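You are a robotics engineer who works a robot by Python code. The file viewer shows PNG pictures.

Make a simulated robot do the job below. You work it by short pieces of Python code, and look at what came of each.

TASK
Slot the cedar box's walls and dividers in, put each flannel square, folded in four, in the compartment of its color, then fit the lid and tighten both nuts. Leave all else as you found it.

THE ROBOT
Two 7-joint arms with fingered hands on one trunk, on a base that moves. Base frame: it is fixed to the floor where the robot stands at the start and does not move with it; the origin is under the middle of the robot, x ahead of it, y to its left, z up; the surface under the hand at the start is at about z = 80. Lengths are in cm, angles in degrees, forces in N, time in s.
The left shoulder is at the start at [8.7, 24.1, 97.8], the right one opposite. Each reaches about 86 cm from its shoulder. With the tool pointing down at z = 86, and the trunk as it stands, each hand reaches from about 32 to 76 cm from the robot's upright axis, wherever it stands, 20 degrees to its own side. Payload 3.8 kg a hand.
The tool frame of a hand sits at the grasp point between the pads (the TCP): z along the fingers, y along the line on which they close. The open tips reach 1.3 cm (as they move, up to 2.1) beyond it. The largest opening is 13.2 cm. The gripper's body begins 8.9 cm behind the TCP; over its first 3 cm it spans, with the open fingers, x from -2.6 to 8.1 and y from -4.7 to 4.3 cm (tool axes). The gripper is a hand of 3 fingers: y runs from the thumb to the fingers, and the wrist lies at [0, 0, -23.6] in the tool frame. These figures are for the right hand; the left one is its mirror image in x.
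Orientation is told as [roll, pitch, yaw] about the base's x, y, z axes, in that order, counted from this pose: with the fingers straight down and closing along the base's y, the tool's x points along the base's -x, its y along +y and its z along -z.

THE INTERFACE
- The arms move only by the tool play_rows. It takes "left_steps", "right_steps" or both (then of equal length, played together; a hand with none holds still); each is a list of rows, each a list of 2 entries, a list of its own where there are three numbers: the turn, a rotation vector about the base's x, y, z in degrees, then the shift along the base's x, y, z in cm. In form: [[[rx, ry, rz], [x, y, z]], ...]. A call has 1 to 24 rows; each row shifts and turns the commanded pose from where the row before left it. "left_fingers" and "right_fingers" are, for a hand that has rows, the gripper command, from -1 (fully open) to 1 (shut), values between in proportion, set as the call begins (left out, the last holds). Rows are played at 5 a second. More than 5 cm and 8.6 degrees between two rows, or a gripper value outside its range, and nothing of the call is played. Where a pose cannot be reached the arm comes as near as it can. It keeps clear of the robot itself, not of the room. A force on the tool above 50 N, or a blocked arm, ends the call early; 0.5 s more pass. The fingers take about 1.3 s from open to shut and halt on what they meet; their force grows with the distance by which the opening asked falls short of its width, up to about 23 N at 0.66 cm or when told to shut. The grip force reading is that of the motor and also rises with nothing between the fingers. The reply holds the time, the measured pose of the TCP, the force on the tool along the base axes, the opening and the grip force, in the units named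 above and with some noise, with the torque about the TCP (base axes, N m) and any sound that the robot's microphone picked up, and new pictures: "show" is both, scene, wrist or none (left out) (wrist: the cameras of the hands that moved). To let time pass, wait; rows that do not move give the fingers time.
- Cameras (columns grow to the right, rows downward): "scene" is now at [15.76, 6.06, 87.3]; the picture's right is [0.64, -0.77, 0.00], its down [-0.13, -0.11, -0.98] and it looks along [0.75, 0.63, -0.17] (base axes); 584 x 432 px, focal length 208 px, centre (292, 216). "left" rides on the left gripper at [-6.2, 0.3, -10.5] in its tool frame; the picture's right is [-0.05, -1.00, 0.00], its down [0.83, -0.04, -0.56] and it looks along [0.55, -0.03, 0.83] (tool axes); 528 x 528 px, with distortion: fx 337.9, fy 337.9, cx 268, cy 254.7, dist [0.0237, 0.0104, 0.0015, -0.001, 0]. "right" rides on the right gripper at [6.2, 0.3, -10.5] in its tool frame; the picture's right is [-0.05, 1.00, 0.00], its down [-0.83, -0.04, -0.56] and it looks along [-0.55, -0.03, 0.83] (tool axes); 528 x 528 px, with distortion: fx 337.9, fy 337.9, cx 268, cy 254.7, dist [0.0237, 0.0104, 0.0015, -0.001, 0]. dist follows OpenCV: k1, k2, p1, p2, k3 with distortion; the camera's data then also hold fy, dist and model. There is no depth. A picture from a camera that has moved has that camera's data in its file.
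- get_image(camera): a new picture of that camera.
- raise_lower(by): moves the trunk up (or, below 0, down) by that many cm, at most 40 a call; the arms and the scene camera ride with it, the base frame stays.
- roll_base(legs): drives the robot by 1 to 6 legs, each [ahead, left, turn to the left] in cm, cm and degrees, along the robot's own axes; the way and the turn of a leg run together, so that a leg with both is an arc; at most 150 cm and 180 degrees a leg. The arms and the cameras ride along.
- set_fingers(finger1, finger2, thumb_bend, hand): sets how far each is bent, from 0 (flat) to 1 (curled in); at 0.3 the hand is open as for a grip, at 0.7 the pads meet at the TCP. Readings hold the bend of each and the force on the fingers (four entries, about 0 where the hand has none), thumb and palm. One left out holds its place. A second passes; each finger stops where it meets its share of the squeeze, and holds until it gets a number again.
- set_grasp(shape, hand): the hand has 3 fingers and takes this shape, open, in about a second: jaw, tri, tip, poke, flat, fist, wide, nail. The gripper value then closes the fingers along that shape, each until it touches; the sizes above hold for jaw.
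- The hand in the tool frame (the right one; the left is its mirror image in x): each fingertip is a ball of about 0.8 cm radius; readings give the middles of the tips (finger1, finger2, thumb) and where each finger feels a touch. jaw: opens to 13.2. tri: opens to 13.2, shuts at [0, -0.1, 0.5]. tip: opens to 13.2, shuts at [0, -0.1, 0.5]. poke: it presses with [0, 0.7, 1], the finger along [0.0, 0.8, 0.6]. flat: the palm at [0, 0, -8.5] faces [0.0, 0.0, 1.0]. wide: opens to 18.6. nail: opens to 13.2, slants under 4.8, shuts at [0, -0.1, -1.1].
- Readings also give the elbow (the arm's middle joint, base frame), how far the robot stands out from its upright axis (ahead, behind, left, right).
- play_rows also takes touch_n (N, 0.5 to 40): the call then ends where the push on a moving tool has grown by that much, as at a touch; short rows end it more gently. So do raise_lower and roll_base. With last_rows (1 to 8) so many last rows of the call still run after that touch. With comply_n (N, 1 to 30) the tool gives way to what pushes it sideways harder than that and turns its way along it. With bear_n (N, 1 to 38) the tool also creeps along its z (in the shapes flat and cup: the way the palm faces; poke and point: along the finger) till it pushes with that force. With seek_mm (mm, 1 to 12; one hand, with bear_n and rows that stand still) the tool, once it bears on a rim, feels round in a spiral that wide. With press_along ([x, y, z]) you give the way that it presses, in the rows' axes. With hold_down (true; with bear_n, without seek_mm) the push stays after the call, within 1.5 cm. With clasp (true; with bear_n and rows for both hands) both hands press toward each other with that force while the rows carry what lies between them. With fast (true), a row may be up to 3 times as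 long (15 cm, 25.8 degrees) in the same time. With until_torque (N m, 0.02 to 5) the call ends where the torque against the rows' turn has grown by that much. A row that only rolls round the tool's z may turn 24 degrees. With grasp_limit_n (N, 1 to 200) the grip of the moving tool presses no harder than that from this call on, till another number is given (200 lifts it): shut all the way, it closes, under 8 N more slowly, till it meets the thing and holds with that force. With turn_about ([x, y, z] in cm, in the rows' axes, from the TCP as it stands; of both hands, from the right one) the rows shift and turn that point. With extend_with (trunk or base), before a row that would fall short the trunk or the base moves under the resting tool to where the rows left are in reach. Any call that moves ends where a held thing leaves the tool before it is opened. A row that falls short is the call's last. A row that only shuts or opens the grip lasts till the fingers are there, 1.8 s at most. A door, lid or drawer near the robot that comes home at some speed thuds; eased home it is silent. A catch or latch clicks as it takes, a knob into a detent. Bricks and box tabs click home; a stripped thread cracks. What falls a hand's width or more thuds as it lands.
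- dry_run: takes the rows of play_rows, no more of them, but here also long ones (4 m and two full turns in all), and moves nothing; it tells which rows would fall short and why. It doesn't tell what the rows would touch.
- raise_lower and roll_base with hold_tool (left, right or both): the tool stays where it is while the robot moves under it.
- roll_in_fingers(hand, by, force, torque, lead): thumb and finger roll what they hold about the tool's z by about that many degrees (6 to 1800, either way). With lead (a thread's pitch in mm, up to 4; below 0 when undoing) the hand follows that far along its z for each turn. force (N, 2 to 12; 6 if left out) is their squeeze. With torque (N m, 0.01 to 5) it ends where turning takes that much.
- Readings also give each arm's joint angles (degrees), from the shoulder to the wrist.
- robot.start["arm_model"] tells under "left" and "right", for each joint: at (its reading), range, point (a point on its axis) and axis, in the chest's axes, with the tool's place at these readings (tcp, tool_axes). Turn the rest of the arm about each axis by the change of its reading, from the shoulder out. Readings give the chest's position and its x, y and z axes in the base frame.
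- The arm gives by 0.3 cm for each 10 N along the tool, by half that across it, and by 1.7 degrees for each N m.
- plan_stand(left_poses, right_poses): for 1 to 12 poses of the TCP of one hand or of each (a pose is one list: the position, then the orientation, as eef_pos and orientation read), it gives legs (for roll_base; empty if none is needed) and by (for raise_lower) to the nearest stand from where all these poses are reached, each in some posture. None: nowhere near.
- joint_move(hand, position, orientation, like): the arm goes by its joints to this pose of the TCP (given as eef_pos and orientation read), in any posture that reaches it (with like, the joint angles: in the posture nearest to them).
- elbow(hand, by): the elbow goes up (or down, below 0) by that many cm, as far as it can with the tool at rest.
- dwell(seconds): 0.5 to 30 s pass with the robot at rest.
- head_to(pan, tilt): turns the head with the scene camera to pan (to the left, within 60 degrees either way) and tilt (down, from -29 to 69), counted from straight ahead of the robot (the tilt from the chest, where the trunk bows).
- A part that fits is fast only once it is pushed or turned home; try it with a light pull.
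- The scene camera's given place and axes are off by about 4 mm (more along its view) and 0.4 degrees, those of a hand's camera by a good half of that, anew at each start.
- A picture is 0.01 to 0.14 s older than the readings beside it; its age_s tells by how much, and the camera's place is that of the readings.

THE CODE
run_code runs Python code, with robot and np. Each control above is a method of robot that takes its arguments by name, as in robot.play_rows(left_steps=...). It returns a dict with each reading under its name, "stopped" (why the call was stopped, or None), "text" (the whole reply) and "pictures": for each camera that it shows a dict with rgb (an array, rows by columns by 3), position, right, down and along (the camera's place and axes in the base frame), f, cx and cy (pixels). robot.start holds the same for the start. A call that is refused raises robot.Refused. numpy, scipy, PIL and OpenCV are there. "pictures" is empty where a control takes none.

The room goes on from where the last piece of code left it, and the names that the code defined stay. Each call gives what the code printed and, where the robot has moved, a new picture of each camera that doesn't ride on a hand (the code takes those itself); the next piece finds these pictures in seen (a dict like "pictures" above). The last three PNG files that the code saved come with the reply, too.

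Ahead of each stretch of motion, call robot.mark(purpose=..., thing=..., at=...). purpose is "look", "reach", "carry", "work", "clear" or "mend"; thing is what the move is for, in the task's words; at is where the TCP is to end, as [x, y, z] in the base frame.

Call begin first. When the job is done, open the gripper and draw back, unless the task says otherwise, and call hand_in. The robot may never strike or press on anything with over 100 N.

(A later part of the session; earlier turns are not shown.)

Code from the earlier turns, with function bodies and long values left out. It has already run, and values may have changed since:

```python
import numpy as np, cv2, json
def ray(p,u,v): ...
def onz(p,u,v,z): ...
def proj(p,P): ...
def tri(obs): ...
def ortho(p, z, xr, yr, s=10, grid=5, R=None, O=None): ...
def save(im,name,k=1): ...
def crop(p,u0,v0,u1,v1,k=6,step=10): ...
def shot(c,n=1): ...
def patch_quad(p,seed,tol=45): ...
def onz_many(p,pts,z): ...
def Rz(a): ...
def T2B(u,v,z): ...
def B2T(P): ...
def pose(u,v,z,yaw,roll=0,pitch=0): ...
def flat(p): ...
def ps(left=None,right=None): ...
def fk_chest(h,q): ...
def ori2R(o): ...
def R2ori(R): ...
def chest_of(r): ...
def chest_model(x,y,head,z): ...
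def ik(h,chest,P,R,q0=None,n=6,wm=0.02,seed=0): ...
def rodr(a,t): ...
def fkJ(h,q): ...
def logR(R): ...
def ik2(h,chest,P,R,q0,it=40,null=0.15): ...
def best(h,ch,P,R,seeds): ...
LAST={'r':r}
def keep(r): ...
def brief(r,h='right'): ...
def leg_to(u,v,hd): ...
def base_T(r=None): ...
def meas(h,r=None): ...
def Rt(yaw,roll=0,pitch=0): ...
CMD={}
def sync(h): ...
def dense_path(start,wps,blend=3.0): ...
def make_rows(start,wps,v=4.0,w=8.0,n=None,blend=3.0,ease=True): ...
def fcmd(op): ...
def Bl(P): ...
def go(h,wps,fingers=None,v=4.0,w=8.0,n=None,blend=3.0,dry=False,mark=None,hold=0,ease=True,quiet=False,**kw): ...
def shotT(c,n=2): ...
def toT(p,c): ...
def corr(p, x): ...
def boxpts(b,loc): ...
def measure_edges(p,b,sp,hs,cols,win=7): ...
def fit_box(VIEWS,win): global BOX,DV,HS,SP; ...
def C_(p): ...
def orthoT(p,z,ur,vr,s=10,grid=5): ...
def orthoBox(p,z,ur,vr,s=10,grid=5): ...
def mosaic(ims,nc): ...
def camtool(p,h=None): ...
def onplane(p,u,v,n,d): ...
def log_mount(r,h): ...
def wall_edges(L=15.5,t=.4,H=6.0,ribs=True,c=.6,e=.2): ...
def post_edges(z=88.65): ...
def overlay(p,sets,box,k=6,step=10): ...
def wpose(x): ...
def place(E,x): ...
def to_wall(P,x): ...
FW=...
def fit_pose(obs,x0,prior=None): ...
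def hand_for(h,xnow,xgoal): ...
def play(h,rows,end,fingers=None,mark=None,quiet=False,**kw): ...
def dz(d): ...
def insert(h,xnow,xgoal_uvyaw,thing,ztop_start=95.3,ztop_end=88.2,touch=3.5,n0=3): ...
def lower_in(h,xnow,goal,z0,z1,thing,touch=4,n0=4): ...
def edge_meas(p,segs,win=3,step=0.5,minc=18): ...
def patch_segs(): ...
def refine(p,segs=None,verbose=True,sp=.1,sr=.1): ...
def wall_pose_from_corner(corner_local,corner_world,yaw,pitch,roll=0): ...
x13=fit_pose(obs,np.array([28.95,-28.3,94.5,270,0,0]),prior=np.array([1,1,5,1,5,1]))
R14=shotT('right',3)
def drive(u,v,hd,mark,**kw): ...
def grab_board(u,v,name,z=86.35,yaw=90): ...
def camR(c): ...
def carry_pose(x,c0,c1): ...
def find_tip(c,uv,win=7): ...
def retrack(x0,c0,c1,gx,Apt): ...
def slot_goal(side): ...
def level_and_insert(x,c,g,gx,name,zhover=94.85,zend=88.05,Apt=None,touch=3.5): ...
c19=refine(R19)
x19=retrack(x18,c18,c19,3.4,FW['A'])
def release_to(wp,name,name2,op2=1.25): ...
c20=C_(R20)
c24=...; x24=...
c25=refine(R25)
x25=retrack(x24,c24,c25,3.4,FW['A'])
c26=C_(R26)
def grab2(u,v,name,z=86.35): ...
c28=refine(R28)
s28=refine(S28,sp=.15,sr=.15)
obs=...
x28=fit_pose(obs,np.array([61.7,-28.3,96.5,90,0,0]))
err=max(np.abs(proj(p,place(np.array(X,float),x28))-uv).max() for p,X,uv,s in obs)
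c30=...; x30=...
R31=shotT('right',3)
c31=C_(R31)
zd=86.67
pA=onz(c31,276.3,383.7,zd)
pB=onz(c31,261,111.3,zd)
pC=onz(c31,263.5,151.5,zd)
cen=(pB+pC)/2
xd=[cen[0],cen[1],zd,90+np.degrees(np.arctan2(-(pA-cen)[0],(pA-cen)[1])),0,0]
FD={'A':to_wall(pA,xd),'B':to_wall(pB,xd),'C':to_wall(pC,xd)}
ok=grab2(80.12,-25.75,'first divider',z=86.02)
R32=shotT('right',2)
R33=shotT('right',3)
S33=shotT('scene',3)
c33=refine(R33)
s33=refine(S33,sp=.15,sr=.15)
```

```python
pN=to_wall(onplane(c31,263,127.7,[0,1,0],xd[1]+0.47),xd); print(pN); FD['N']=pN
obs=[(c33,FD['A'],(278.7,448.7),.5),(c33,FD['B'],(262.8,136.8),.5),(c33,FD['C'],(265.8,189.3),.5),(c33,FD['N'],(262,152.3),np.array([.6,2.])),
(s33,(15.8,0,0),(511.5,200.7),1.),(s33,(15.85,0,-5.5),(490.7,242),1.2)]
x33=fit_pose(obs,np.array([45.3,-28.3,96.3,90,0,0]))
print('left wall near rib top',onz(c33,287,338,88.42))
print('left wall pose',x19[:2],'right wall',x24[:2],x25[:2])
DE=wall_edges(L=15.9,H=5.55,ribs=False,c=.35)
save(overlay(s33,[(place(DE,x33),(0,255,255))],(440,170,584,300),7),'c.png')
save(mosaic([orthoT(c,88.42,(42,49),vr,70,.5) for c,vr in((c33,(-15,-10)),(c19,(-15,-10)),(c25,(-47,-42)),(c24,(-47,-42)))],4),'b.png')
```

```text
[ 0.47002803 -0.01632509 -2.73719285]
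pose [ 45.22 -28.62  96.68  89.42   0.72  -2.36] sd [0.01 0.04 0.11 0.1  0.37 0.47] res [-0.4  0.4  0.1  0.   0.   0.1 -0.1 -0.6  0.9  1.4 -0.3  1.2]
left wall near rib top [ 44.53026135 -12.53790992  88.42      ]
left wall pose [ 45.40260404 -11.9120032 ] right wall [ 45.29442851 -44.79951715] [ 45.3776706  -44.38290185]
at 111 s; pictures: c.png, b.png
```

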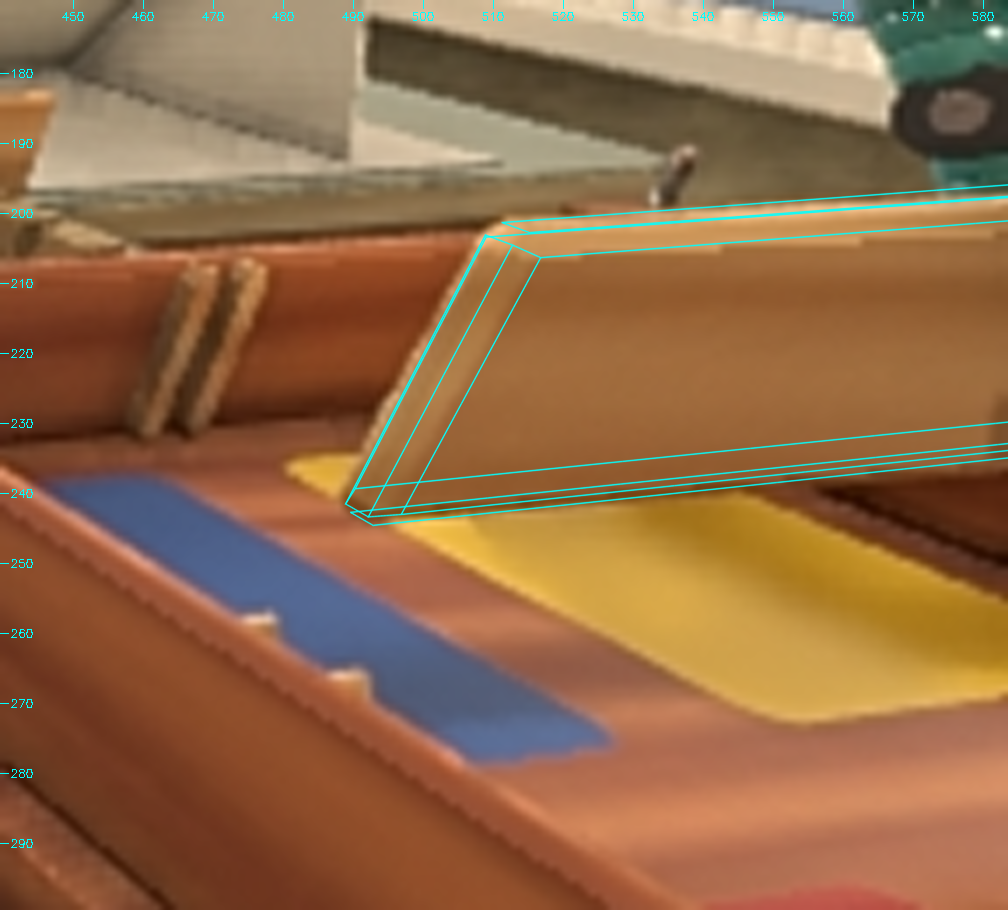

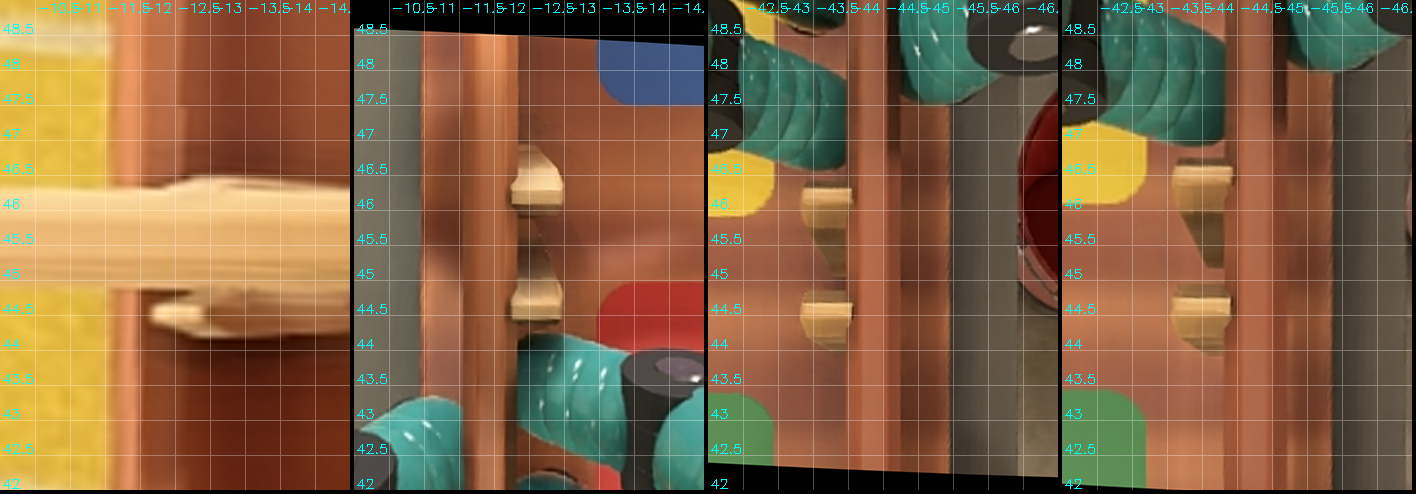

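```python
c32=C_(R32)
save(mosaic([overlay(c32,[],(220,90,310,220),6),overlay(c32,[],(230,350,320,480),6)],2),'b.png')
print(find_tip(c32,(278.5,446)),find_tip(c33,(278.7,448)))
print(c32['position'],c33['position'],c31['position'])
xx=carry_pose(np.array(xd,float),c32,c33);print(xx)
for k in 'ABC': print(k,proj(c32,place(FD[k],xd)))
```

```text
446.20997781009595 448.84410611053175
[ 79.78302459 -31.67284535  96.46067515] [ 44.95890426 -31.76940404 106.05505854] [ 79.88829352 -31.73131371 100.37093645]
[ 45.41958982 -28.50031491  96.26758863  89.72715308  -0.02889116  -0.20878382]
A [276.29961837 446.29241575]
B [255.87334658 137.61953294]
C [259.55922594 188.2225649 ]
at 111 s; pictures: b.png
```

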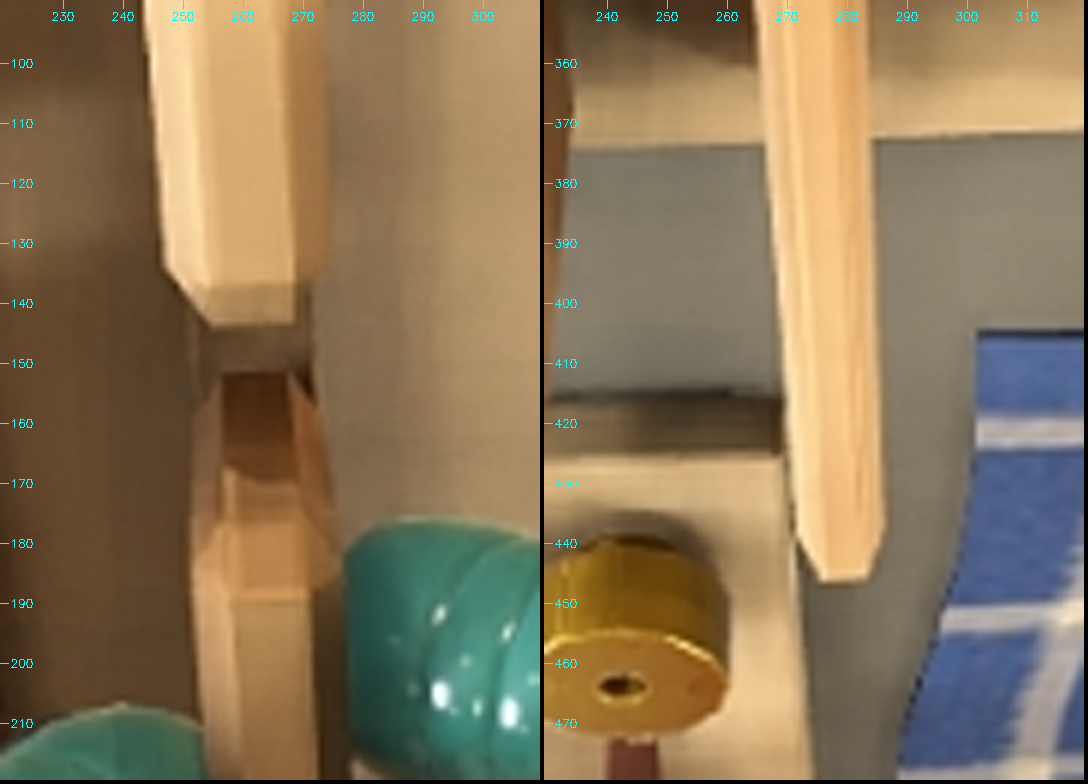

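```python
pA=onz(c32,279.2,446.2,zd);pB=onz(c32,261.8,136.8,zd);pC=onz(c32,264.3,189.3,zd); cen=(pB+pC)/2
xd2=[cen[0],cen[1],zd,90+np.degrees(np.arctan2(-(pA-cen)[0],(pA-cen)[1])),0,0]
FD={'A':to_wall(pA,xd2),'B':to_wall(pB,xd2),'C':to_wall(pC,xd2),'N':np.array([.47,0,-2.74])}; print(np.round(xd2,2),FD)
obs=[(c33,FD['A'],(278.7,448.8),.5),(c33,FD['B'],(262.8,136.8),.5),(c33,FD['C'],(265.8,189.3),.5),(c33,FD['N'],(262,152.3),np.array([.6,2.])),
(s33,(15.8,0,0),(511.5,200.7),1.),(s33,(15.85,0,-5.5),(490.7,242),1.2)]
x33=fit_pose(obs,np.array([45.3,-28.3,96.3,90,0,0]),prior=np.array([1,1,.1,2,2,5]))
print(np.round(place(np.array([[-15.9,0,-5.55],[15.9,0,-5.55]]),x33),2))
print(LAST['r']['time'],CMD['right'][0])
```

```text
[ 80.04 -28.39  86.67  89.92   0.     0.  ] {'A': array([15.80606764, -0.        ,  0.        ]), 'B': array([-0.78629423,  0.00797338,  0.        ]), 'C': array([ 0.78629423, -0.00797338,  0.        ]), 'N': array([ 0.47,  0.  , -2.74])}
pose [ 45.23 -28.52  96.36  89.51  -0.29  -2.56] sd [0.01 0.03 0.08 0.1  0.25 0.47] res [ 0.1  0.6  0.6 -0.7 -1.   0.5  0.3  0.2  0.1  1.8 -1.6  1.5 -0.1 -0.2  0.6 -0.2 -0.1 -0.5]
[[ 45.34 -44.39  90.74]
 [ 45.61 -12.59  90.9 ]]
111.4 [ 45.3  -25.75  95.6 ]
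at 111 s; pictures: none, as the robot has not moved
```

```python
g=np.array([45.37,-28.35,89.95])
P,R=hand_for('right',x33,[g[0],g[1],94.4,g[2],0,0])
d=go('right',[(P,R),(P-[0,0,6.7],R)],dry=True,v=.5)
if 'every row is in reach' in d['text']:
    r,x34,c34=level_and_insert(x33,c33,g,2.65,'first divider',zhover=94.4,zend=87.7,Apt=FD['A'])
    R35=shotT('right',3);S35=shotT('scene',3)
    c35=refine(R35); x35=retrack(x34,c34,c35,2.65,FD['A'])
    save(R35['rgb'],'a.png',2);save(crop(S35,370,170,584,340,5),'c.png')
```

```text
19 rows
every row is in reach
right fingertips at the last pose, as now bent (base frame): [[51.4, -6.1, 86.5], [50.5, -3.9, 86.4], [52.8, -4.2, 86.5]]
t=112.8 right T-pos [ 45.28 -25.58  93.55] T-ori [ 2.5  0.5 90.7] F [-0.3  0.  -1.1] Tq [0.02 0.02 0.01] open 0.53 grip 22.6 q [-50.1, 49.6, 66.0, 138.0, -93.4, 105.3, 36.4] stopped None
   >> right joints allow a turn about the tool's z of: [130.0, -210.0]
refine [-0.02 -0.01  0.04 -0.02 -0.12 -0.05] 150 med 0.1
tip shift px 6.6 pitch creep -1.57 pose [ 45.37 -28.35  94.24  89.99  -1.47  -0.02]
t=117.3 right T-pos [ 45.45 -25.54  87.36] T-ori [ 2.6  1.7 90.6] F [0.3 0.1 0.4] Tq [0.02 0.   0.03] open 0.46 grip 23.1 q [-48.3, 47.2, 52.5, 137.0, -105.6, 99.2, 35.0] stopped stopped in row 20 (right hand): the force on the tool changed by as much as was asked; the commanded pose now lies on the row's line, as far along as the tool got
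   >> right joints allow a turn about the tool's z of: [140.0, -210.0] | stopped in row 20 (right hand): the force on the tool changed by as much as was asked; the commanded pose now lies on the row's line, as far along as the tool got
refine [ 0.05 -0.09  0.15 -0.04 -0.14 -0.01] 129 med 0.13
tip shift px -3.2 pitch creep 0.75 pose [ 45.4  -28.3   88.16  89.95   0.47   0.14]
at 117 s; pictures: scene, a.png, c.png
```

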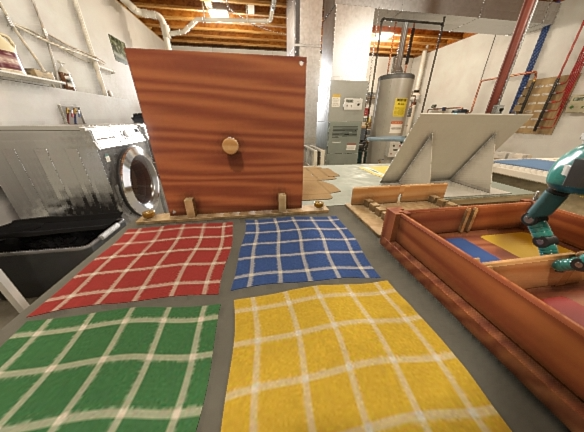

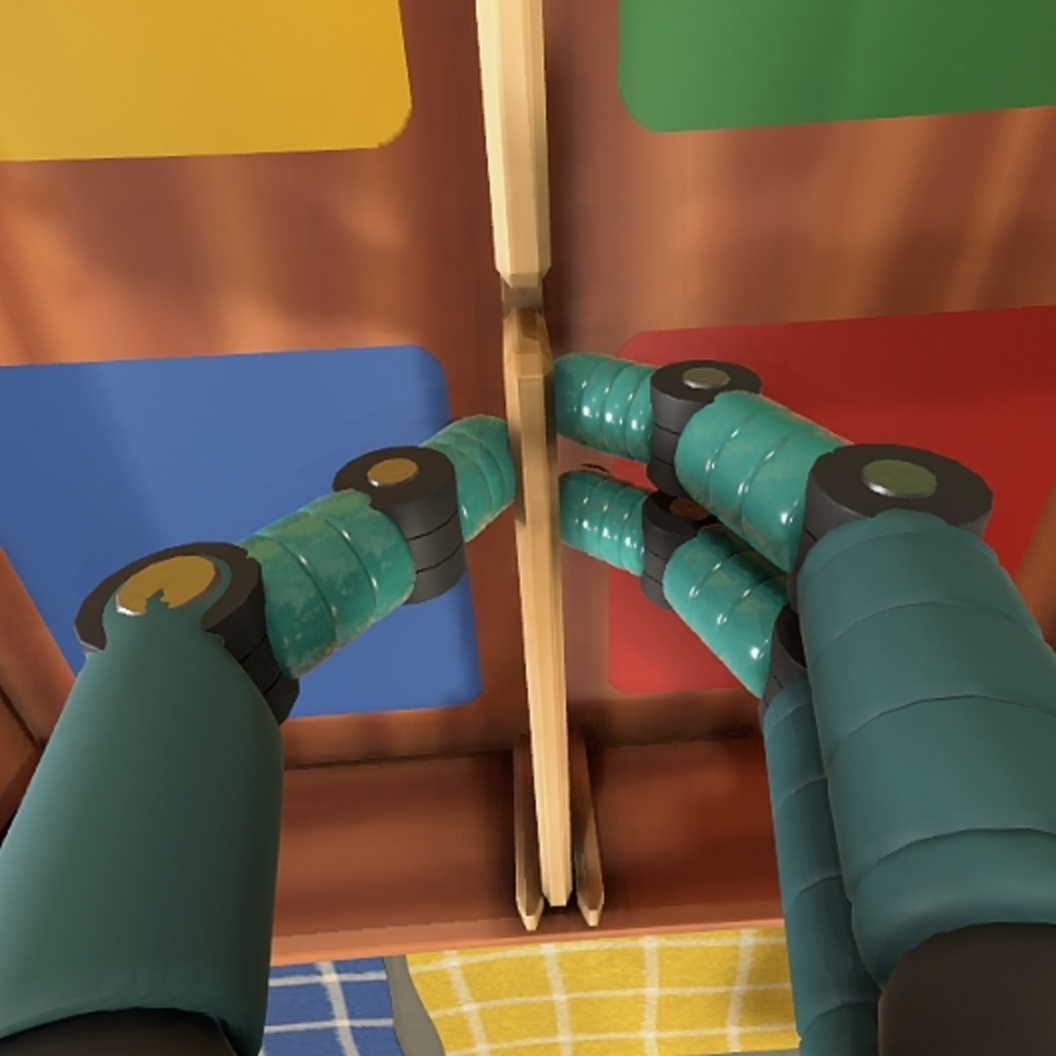

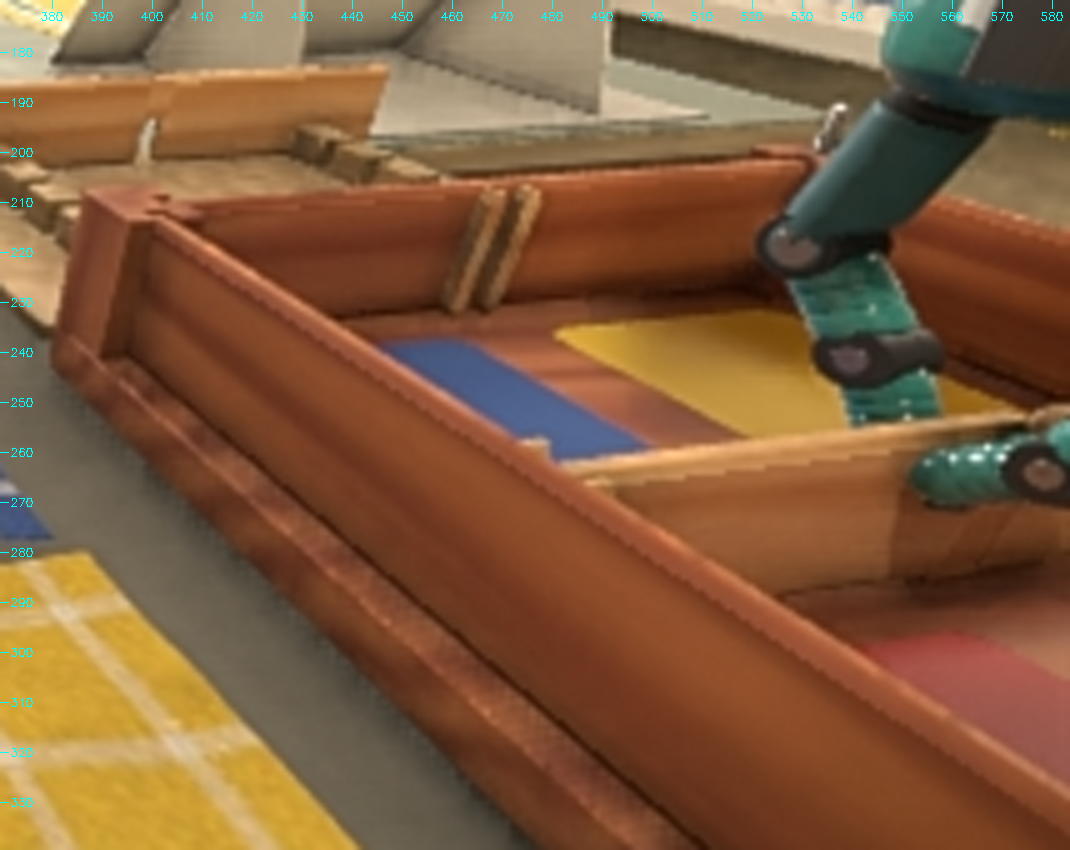

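```python
print(np.round(B2T(LAST['r']['right_elbow']),1))
ok=release_to([((52,-25.5,94),Rt(90)),((80,-25.3,94),Rt(90)),((83.35,-25.3,90),Rt(90))],'first divider','second divider',op2=1.6)
print(np.round(B2T(LAST['r']['right_elbow']),1))
R36=shotT('right',3);c36=C_(R36)
save(R36['rgb'],'a.png',2)
save(orthoT(c36,86.67,(78,90),(-31,-11),45,1),'b.png')
```

```text
[ 20.8 -39.5 108.7]
t=119.3 right T-pos [ 45.26 -25.48  90.47] T-ori [ 2.6  1.8 90.6] F [-0.3 -0.4 -0.2] Tq [-0.01  0.04 -0.02] open 2.25 grip 0.0 q [-49.3, 48.8, 58.8, 138.1, -100.0, 102.3, 36.3] stopped None
   >> right joints allow a turn about the tool's z of: [130.0, -210.0]
10 rows
every row is in reach
right fingertips at the last pose, as now bent (base frame): [[85.1, 9.3, 89.6], [84.1, 11.5, 89.6], [88.1, 12.0, 89.7]]
t=122.1 right T-pos [ 83.22 -25.57  89.96] T-ori [ 0.3 -0.1 89.7] F [-0.3 -0.3 -0.6] Tq [ 0.02 -0.02 -0.02] open 1.68 grip 0.1 q [41.6, 81.4, -20.7, 42.0, -99.5, 90.9, 4.1] stopped None
   >> right joints allow a turn about the tool's z of: [170.0, -170.0]
[ 53.7 -24.4 113.7]
at 122 s; pictures: scene, a.png, b.png
```

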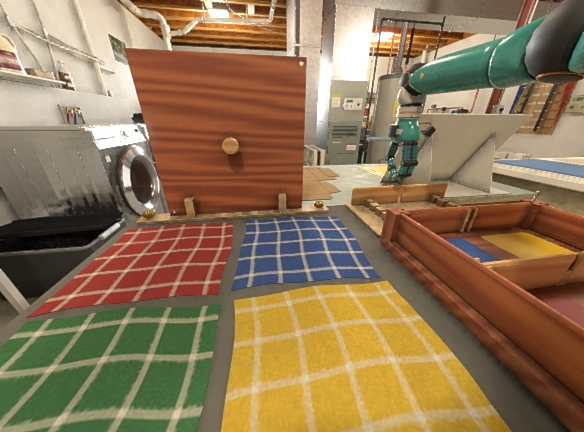

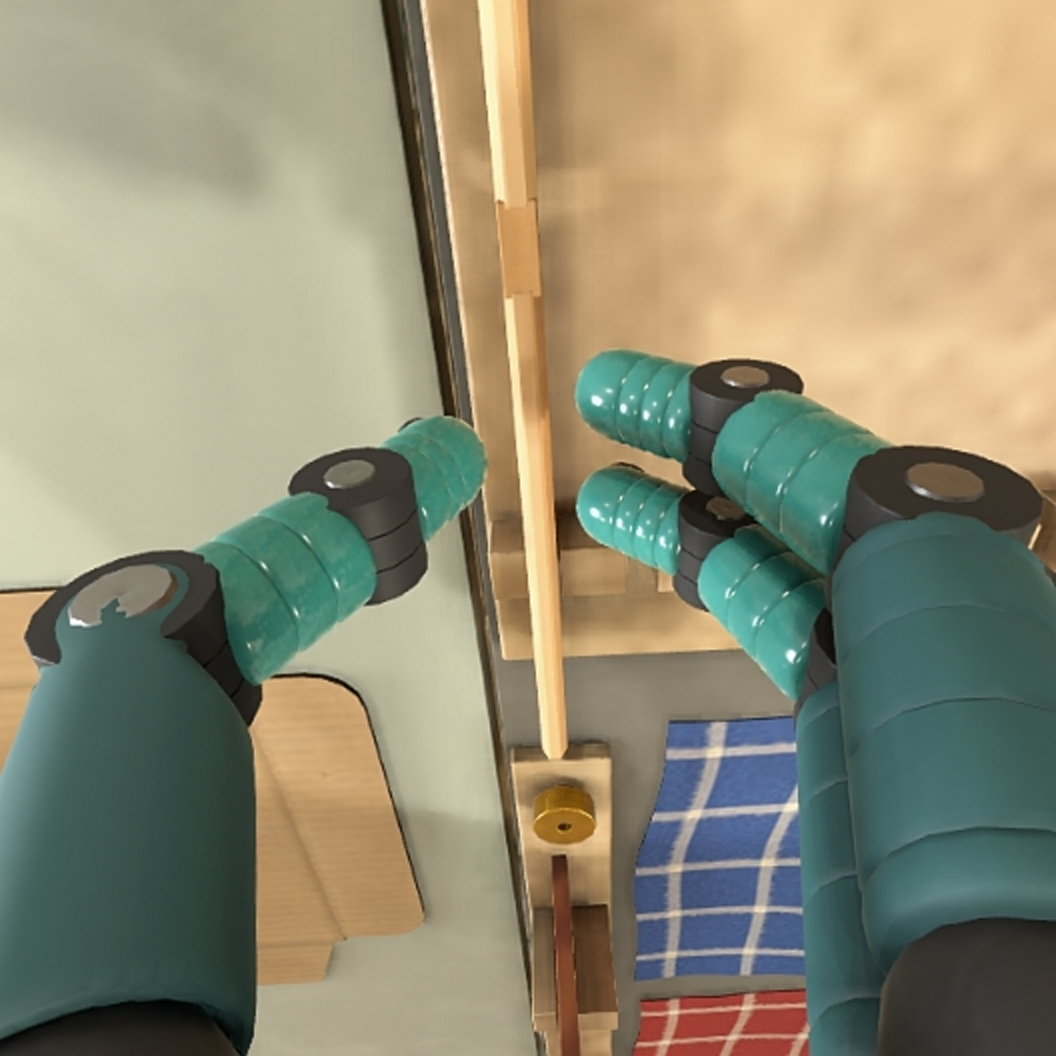

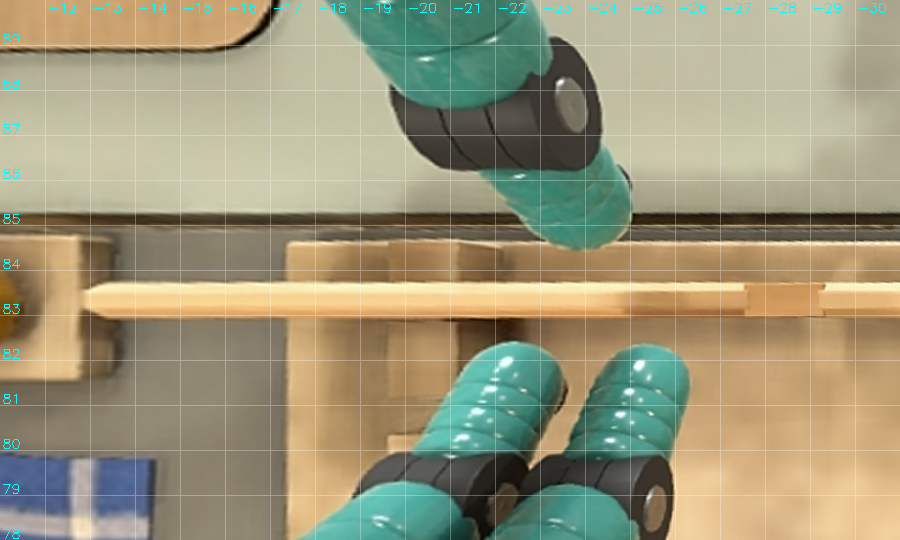

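```python
ok=grab2(83.38,-25.08,'second divider',z=85.9)
R37=shotT('right',3);c37=C_(R37)
if ok:
    wp=[((83.4,-25.08,90),Rt(90)),((81.5,-25.08,97.5),Rt(90)),((66,-27,99.5),Rt(45)),((51,-28.3,99),Rt(4)),((48.4,-28.35,95.8),Rt(0))]
    d=go('right',wp,dry=True,w=8.4,blend=2,v=4)
    if 'every row is in reach' in d['text']:
        r=go('right',wp,w=8.4,blend=2,v=4,mark=('carry','second divider'),show='wrist');log_mount(r,'right')
R38=shotT('right',3);S38=shotT('scene',3)
c38=refine(R38);s38=refine(S38,sp=.15,sr=.15)
save(R38['rgb'],'a.png',2)
save(mosaic([overlay(c37,[],(220,90,310,200),5),overlay(c37,[],(230,360,320,470),5),overlay(c38,[],(220,90,310,200),5),overlay(c38,[],(230,360,320,470),5)],2),'b.png')
save(overlay(s38,[(post_edges(),(255,255,0))],(370,130,584,300),6),'c.png')
```

```text
t=124.1 right T-pos [ 83.3  -25.22  86.23] T-ori [ 0.2 -0.1 89.7] F [-0.1 -0.8  0. ] Tq [-0.01 -0.    0.01] open 1.68 grip 0.1 q [40.3, 78.4, -21.6, 40.5, -100.0, 87.1, 3.8] stopped None
   >> right joints allow a turn about the tool's z of: [170.0, -170.0]
t=125.4 right T-pos [ 83.35 -25.17  85.93] T-ori [ 0.2  0.  89.7] F [-0.8 -0.4 -0.1] Tq [ 0.02  0.   -0.02] open 0.37 grip 22.5 q [40.7, 78.0, -21.8, 39.7, -100.2, 86.8, 3.4] stopped None
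   >> right joints allow a turn about the tool's z of: [170.0, -170.0]
16 rows
every row is in reach
right fingertips at the last pose, as now bent (base frame): [[54.3, -5.6, 95.4], [56.5, -4.7, 95.4], [56.1, -6.9, 95.5]]
t=129.9 right T-pos [ 48.39 -28.31  95.88] T-ori [-0.1  0.3  0.1] F [-0.7 -0.5 -0.6] Tq [-0.01 -0.07 -0.02] open 0.45 grip 23.0 q [-51.0, 52.1, 70.8, 130.6, -91.6, 105.0, 121.1] stopped None
   >> right joints allow a turn about the tool's z of: [50.0, -290.0]
refine [-0.   -0.09  0.04 -0.17  0.01 -0.02] 161 med 0.13
refine [-0.01  0.    0.09  0.03 -0.04 -0.02] 130 med 0.24
at 130 s; pictures: scene, a.png, b.png, c.png
```

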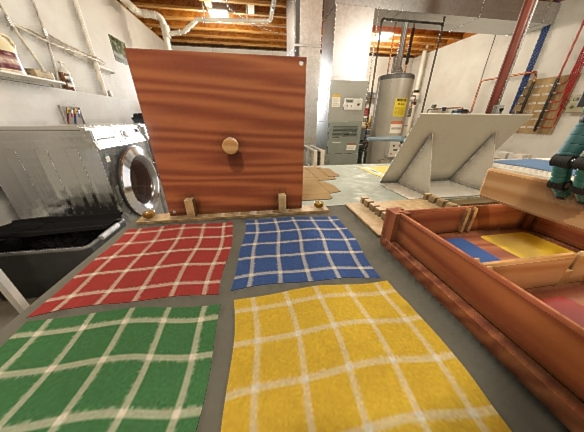

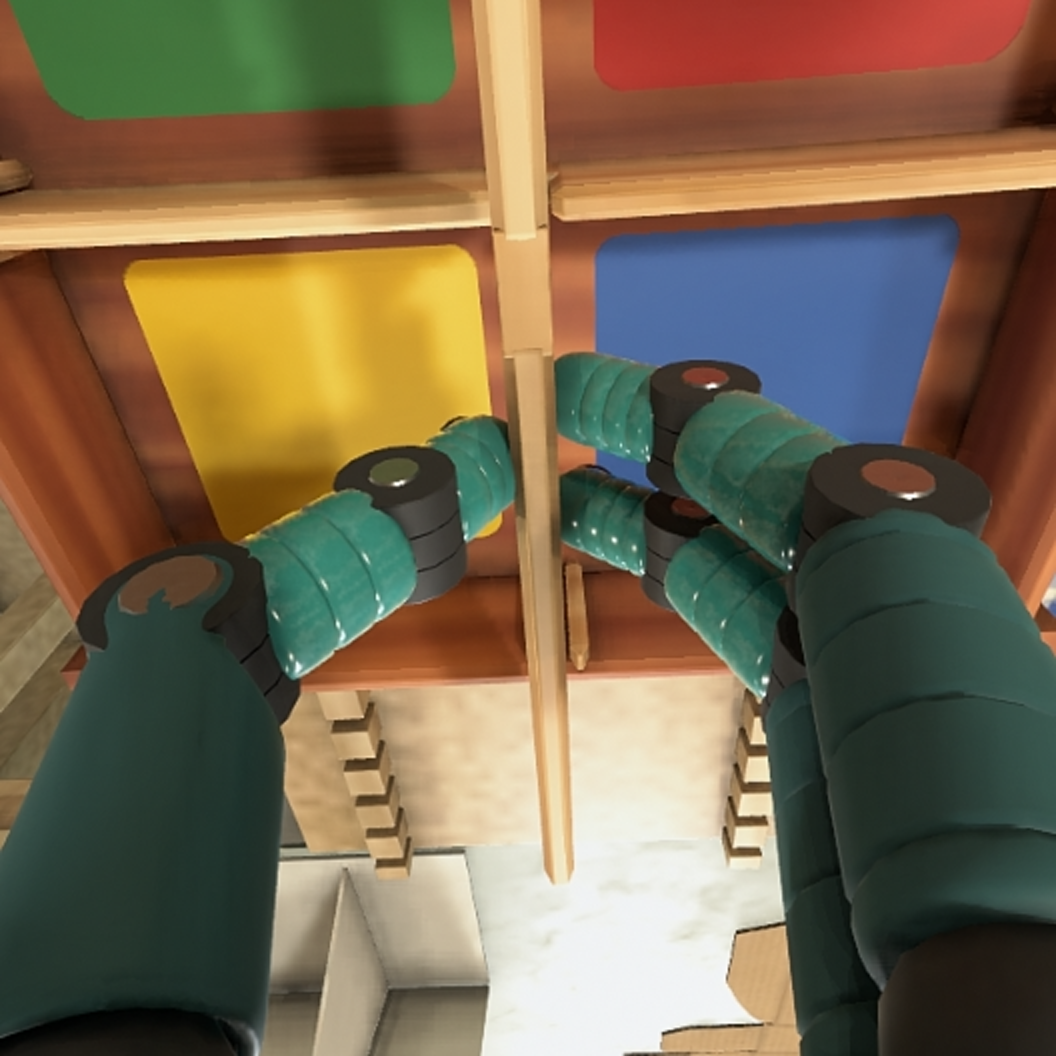

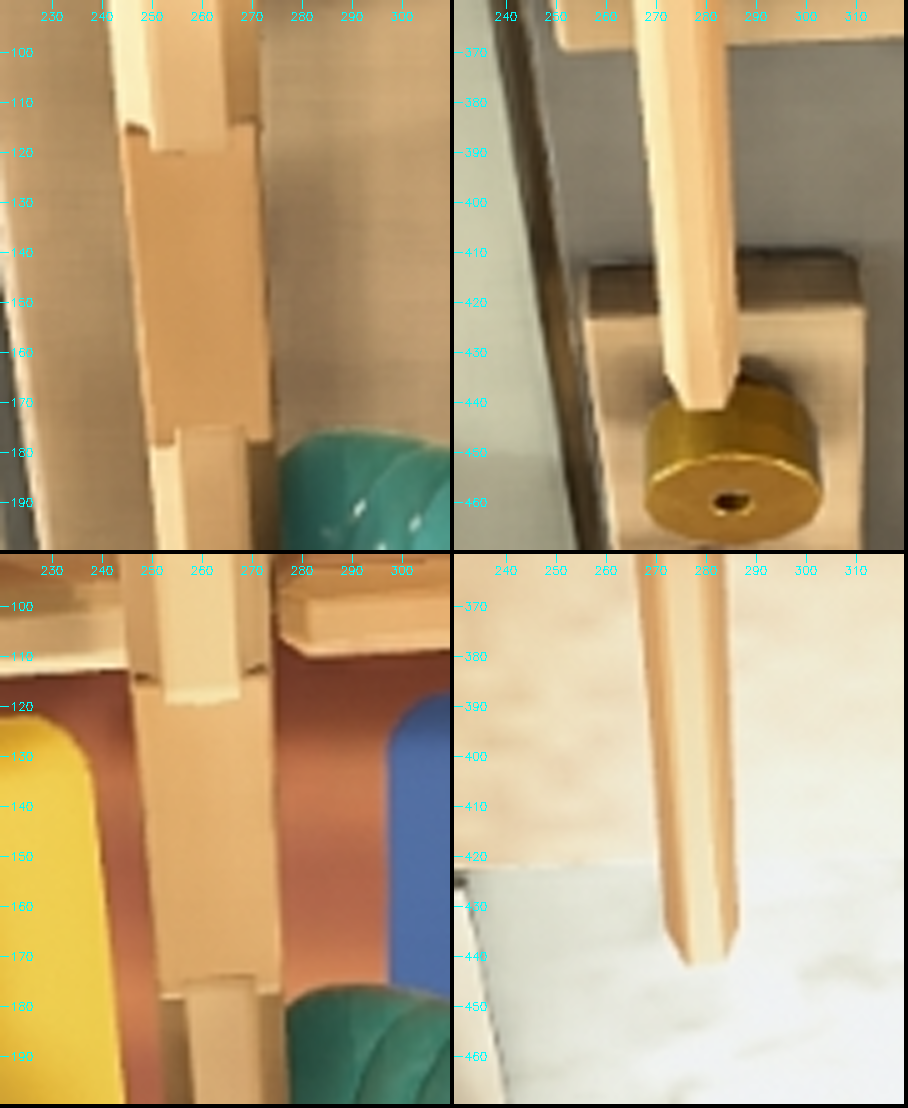

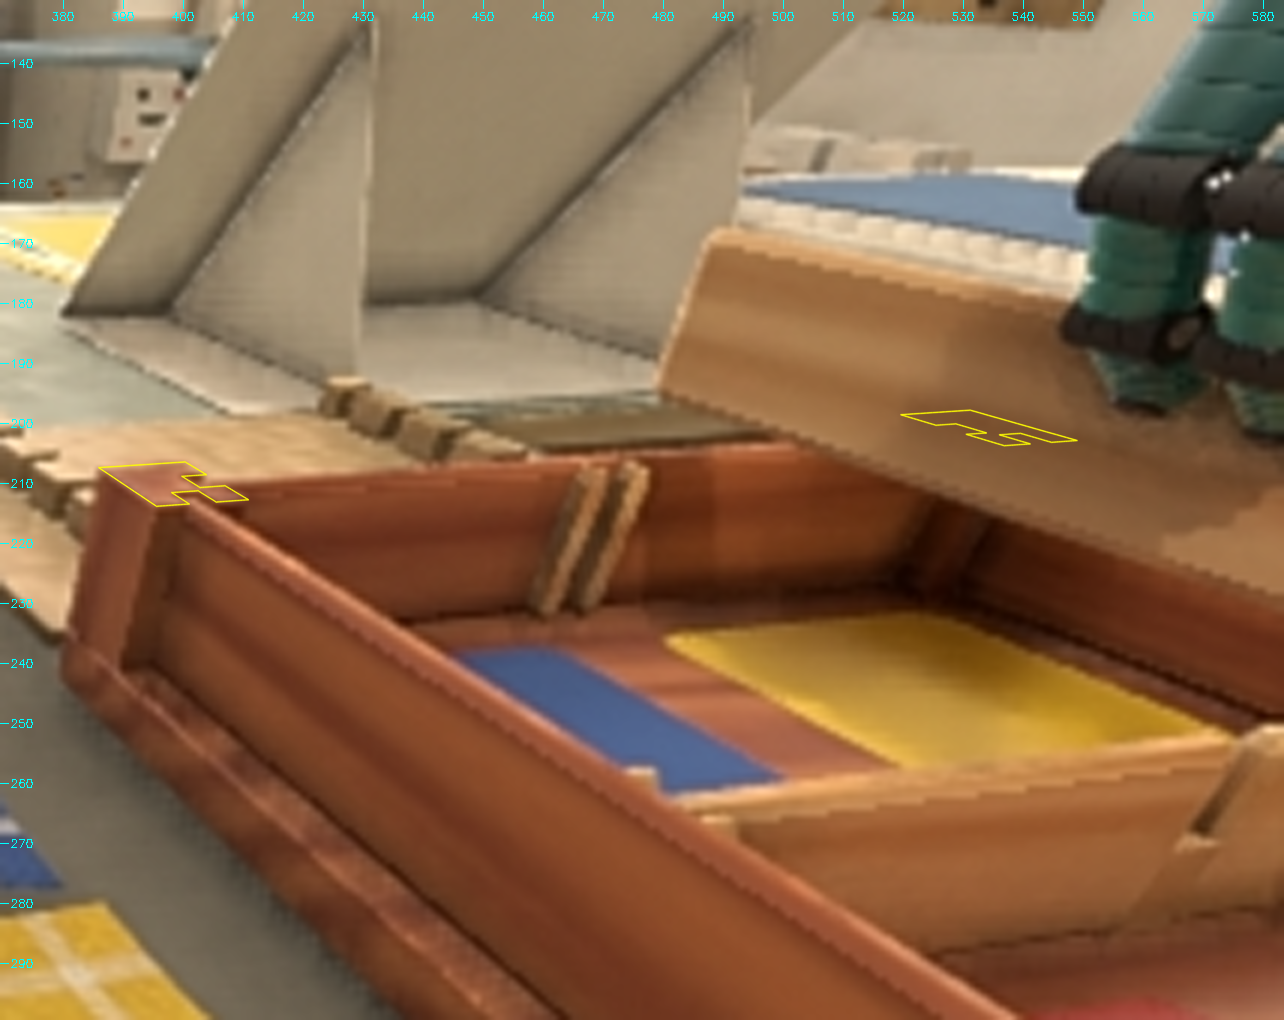

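```python
pA=onz(c37,279.8,441.3,zd);pB=onz(c37,257.3,119.7,zd);pC=onz(c37,262,175.2,zd); cen=(pB+pC)/2
xd3=[cen[0],cen[1],zd,90+np.degrees(np.arctan2(-(pA-cen)[0],(pA-cen)[1])),0,0]
FD2={'A':to_wall(pA,xd3),'B':to_wall(pB,xd3),'C':to_wall(pC,xd3)}; print(np.round(xd3,2),FD2)
xc=carry_pose(np.array(xd3),c37,c38); xc[3]=(xc[3]+180)%360-180; xc[5]=-1.8; print('carried',np.round(xc,2))
obs=[(c38,FD2['A'],(280.3,441.5),.5),(c38,FD2['B'],(260,119),.5),(c38,FD2['C'],(263.6,174.3),.5),
(s38,(15.8,0,0),(489.7,167.5),1.),(s38,(15.85,0.2,-5.4),(479.7,194.3),1.2)]
x38=fit_pose(obs,xc,prior=np.array([1,1,.1,2,2,.7]))
print('far wall left rib',onz(c38,290,331,88.42),'d1 notch left top corner',onz(c38,281.5,103,88.1))
print('near wall',x13[:2],'far',x30[:2],'d1',x35[:2])
c15b=refine(R14,verbose=False); print('near wall ribs',onz(c15b,275.5,71.5,88.4),onz(c15b,278,133.5,88.4))
save(mosaic([orthoT(c38,88.42,(58,64),(-31,-25),70,.5),orthoT(c38,88.1,(42,48),(-31,-25),70,.5),orthoT(c15b,88.4,(27,33),(-31,-25),70,.5),orthoT(c30,88.42,(58,64),(-31,-25),70,.5)],4),'b.png')
```

```text
[ 83.38 -28.44  86.67  89.8    0.     0.  ] {'A': array([15.64518699,  0.        ,  0.        ]), 'B': array([-0.7810942 , -0.01190968,  0.        ]), 'C': array([0.7810942 , 0.01190968, 0.        ])}
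carried [ 45.2  -28.41  96.59  -0.01   0.17  -1.8 ]
pose [ 45.18 -28.34  96.6   -0.18   0.11  -2.07] sd [0.02 0.01 0.08 0.1  0.27 0.68] res [-0.4  0.1 -0.7 -0.5  0.8  0.4 -0.8  0.1 -1.6  0.4 -0.   0.1  0.1 -0.1 -0.  -0.4]
far wall left rib [ 61.10205513 -27.40876095  88.42      ] d1 notch left top corner [ 45.46062548 -27.49881245  88.1       ]
near wall [ 29.01844611 -28.3565256 ] far [ 61.79246529 -28.29370365] d1 [ 45.40208011 -28.29653282]
near wall ribs [ 29.6475618 -27.4766071  88.4      ] [ 29.62821817 -29.09142045  88.4       ]
at 130 s; pictures: b.png
```

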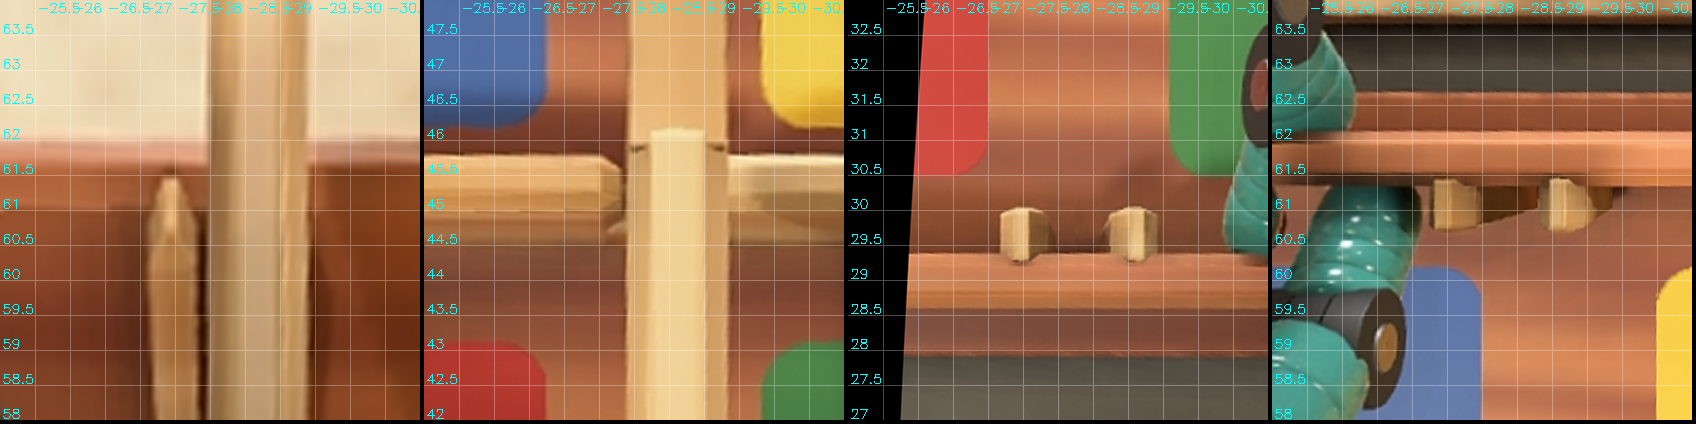

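```python
find_tip.__defaults__=(3,)
g=np.array([45.39,-28.28,0.04])
P,R=hand_for('right',x38,[g[0],g[1],94.4,g[2],0,0])
d=go('right',[(P,R),(P-[0,0,6.7],R)],dry=True,v=.5)
if 'every row is in reach' in d['text']:
    r,x39,c39=level_and_insert(x38,c38,g,3.2,'second divider',zhover=94.4,zend=87.7,Apt=FD2['A'])
    R40=shotT('right',3);S40=shotT('scene',3)
    c40=refine(R40); x40=retrack(x39,c39,c40,3.2,FD2['A'])
    save(R40['rgb'],'a.png',2);save(crop(S40,370,170,584,340,5),'c.png')
```

```text
20 rows
every row is in reach
right fingertips at the last pose, as now bent (base frame): [[54.4, -5.4, 86.5], [56.6, -4.5, 86.5], [56.3, -6.7, 86.6]]
t=131.2 right T-pos [ 48.58 -28.32  93.77] T-ori [ 1.9 -0.2  0. ] F [-0.4  1.  -0.9] Tq [-0.03 -0.01 -0.02] open 0.44 grip 22.8 q [-49.7, 50.1, 67.1, 129.6, -93.9, 102.4, 118.9] stopped None
   >> right joints allow a turn about the tool's z of: [50.0, -290.0]
refine [-0.04 -0.11  0.04 -0.11 -0.   -0.01] 153 med 0.14
tip shift px -0.1 pitch creep 0.04 pose [ 45.42 -28.3   94.49  -0.15  -0.23  -0.08]
t=135.7 right T-pos [ 48.42 -28.19  87.43] T-ori [ 1.9 -0.2  0. ] F [-0.1  0.   1.1] Tq [ 0.02 -0.03  0.  ] open 0.45 grip 22.8 q [-47.4, 46.6, 55.3, 128.4, -103.6, 95.9, 116.5] stopped stopped in row 20 (right hand): the force on the tool changed by as much as was asked; the commanded pose now lies on the row's line, as far along as the tool got
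   >> right joints allow a turn about the tool's z of: [60.0, -290.0] | stopped in row 20 (right hand): the force on the tool changed by as much as was asked; the commanded pose now lies on the row's line, as far along as the tool got
refine [-0.06  0.02  0.1  -0.01 -0.05  0.05] 105 med 0.17
tip shift px -0.7 pitch creep 0.17 pose [ 45.37 -28.27  88.07  -0.16  -0.1   -0.08]
at 136 s; pictures: scene, a.png, c.png
```

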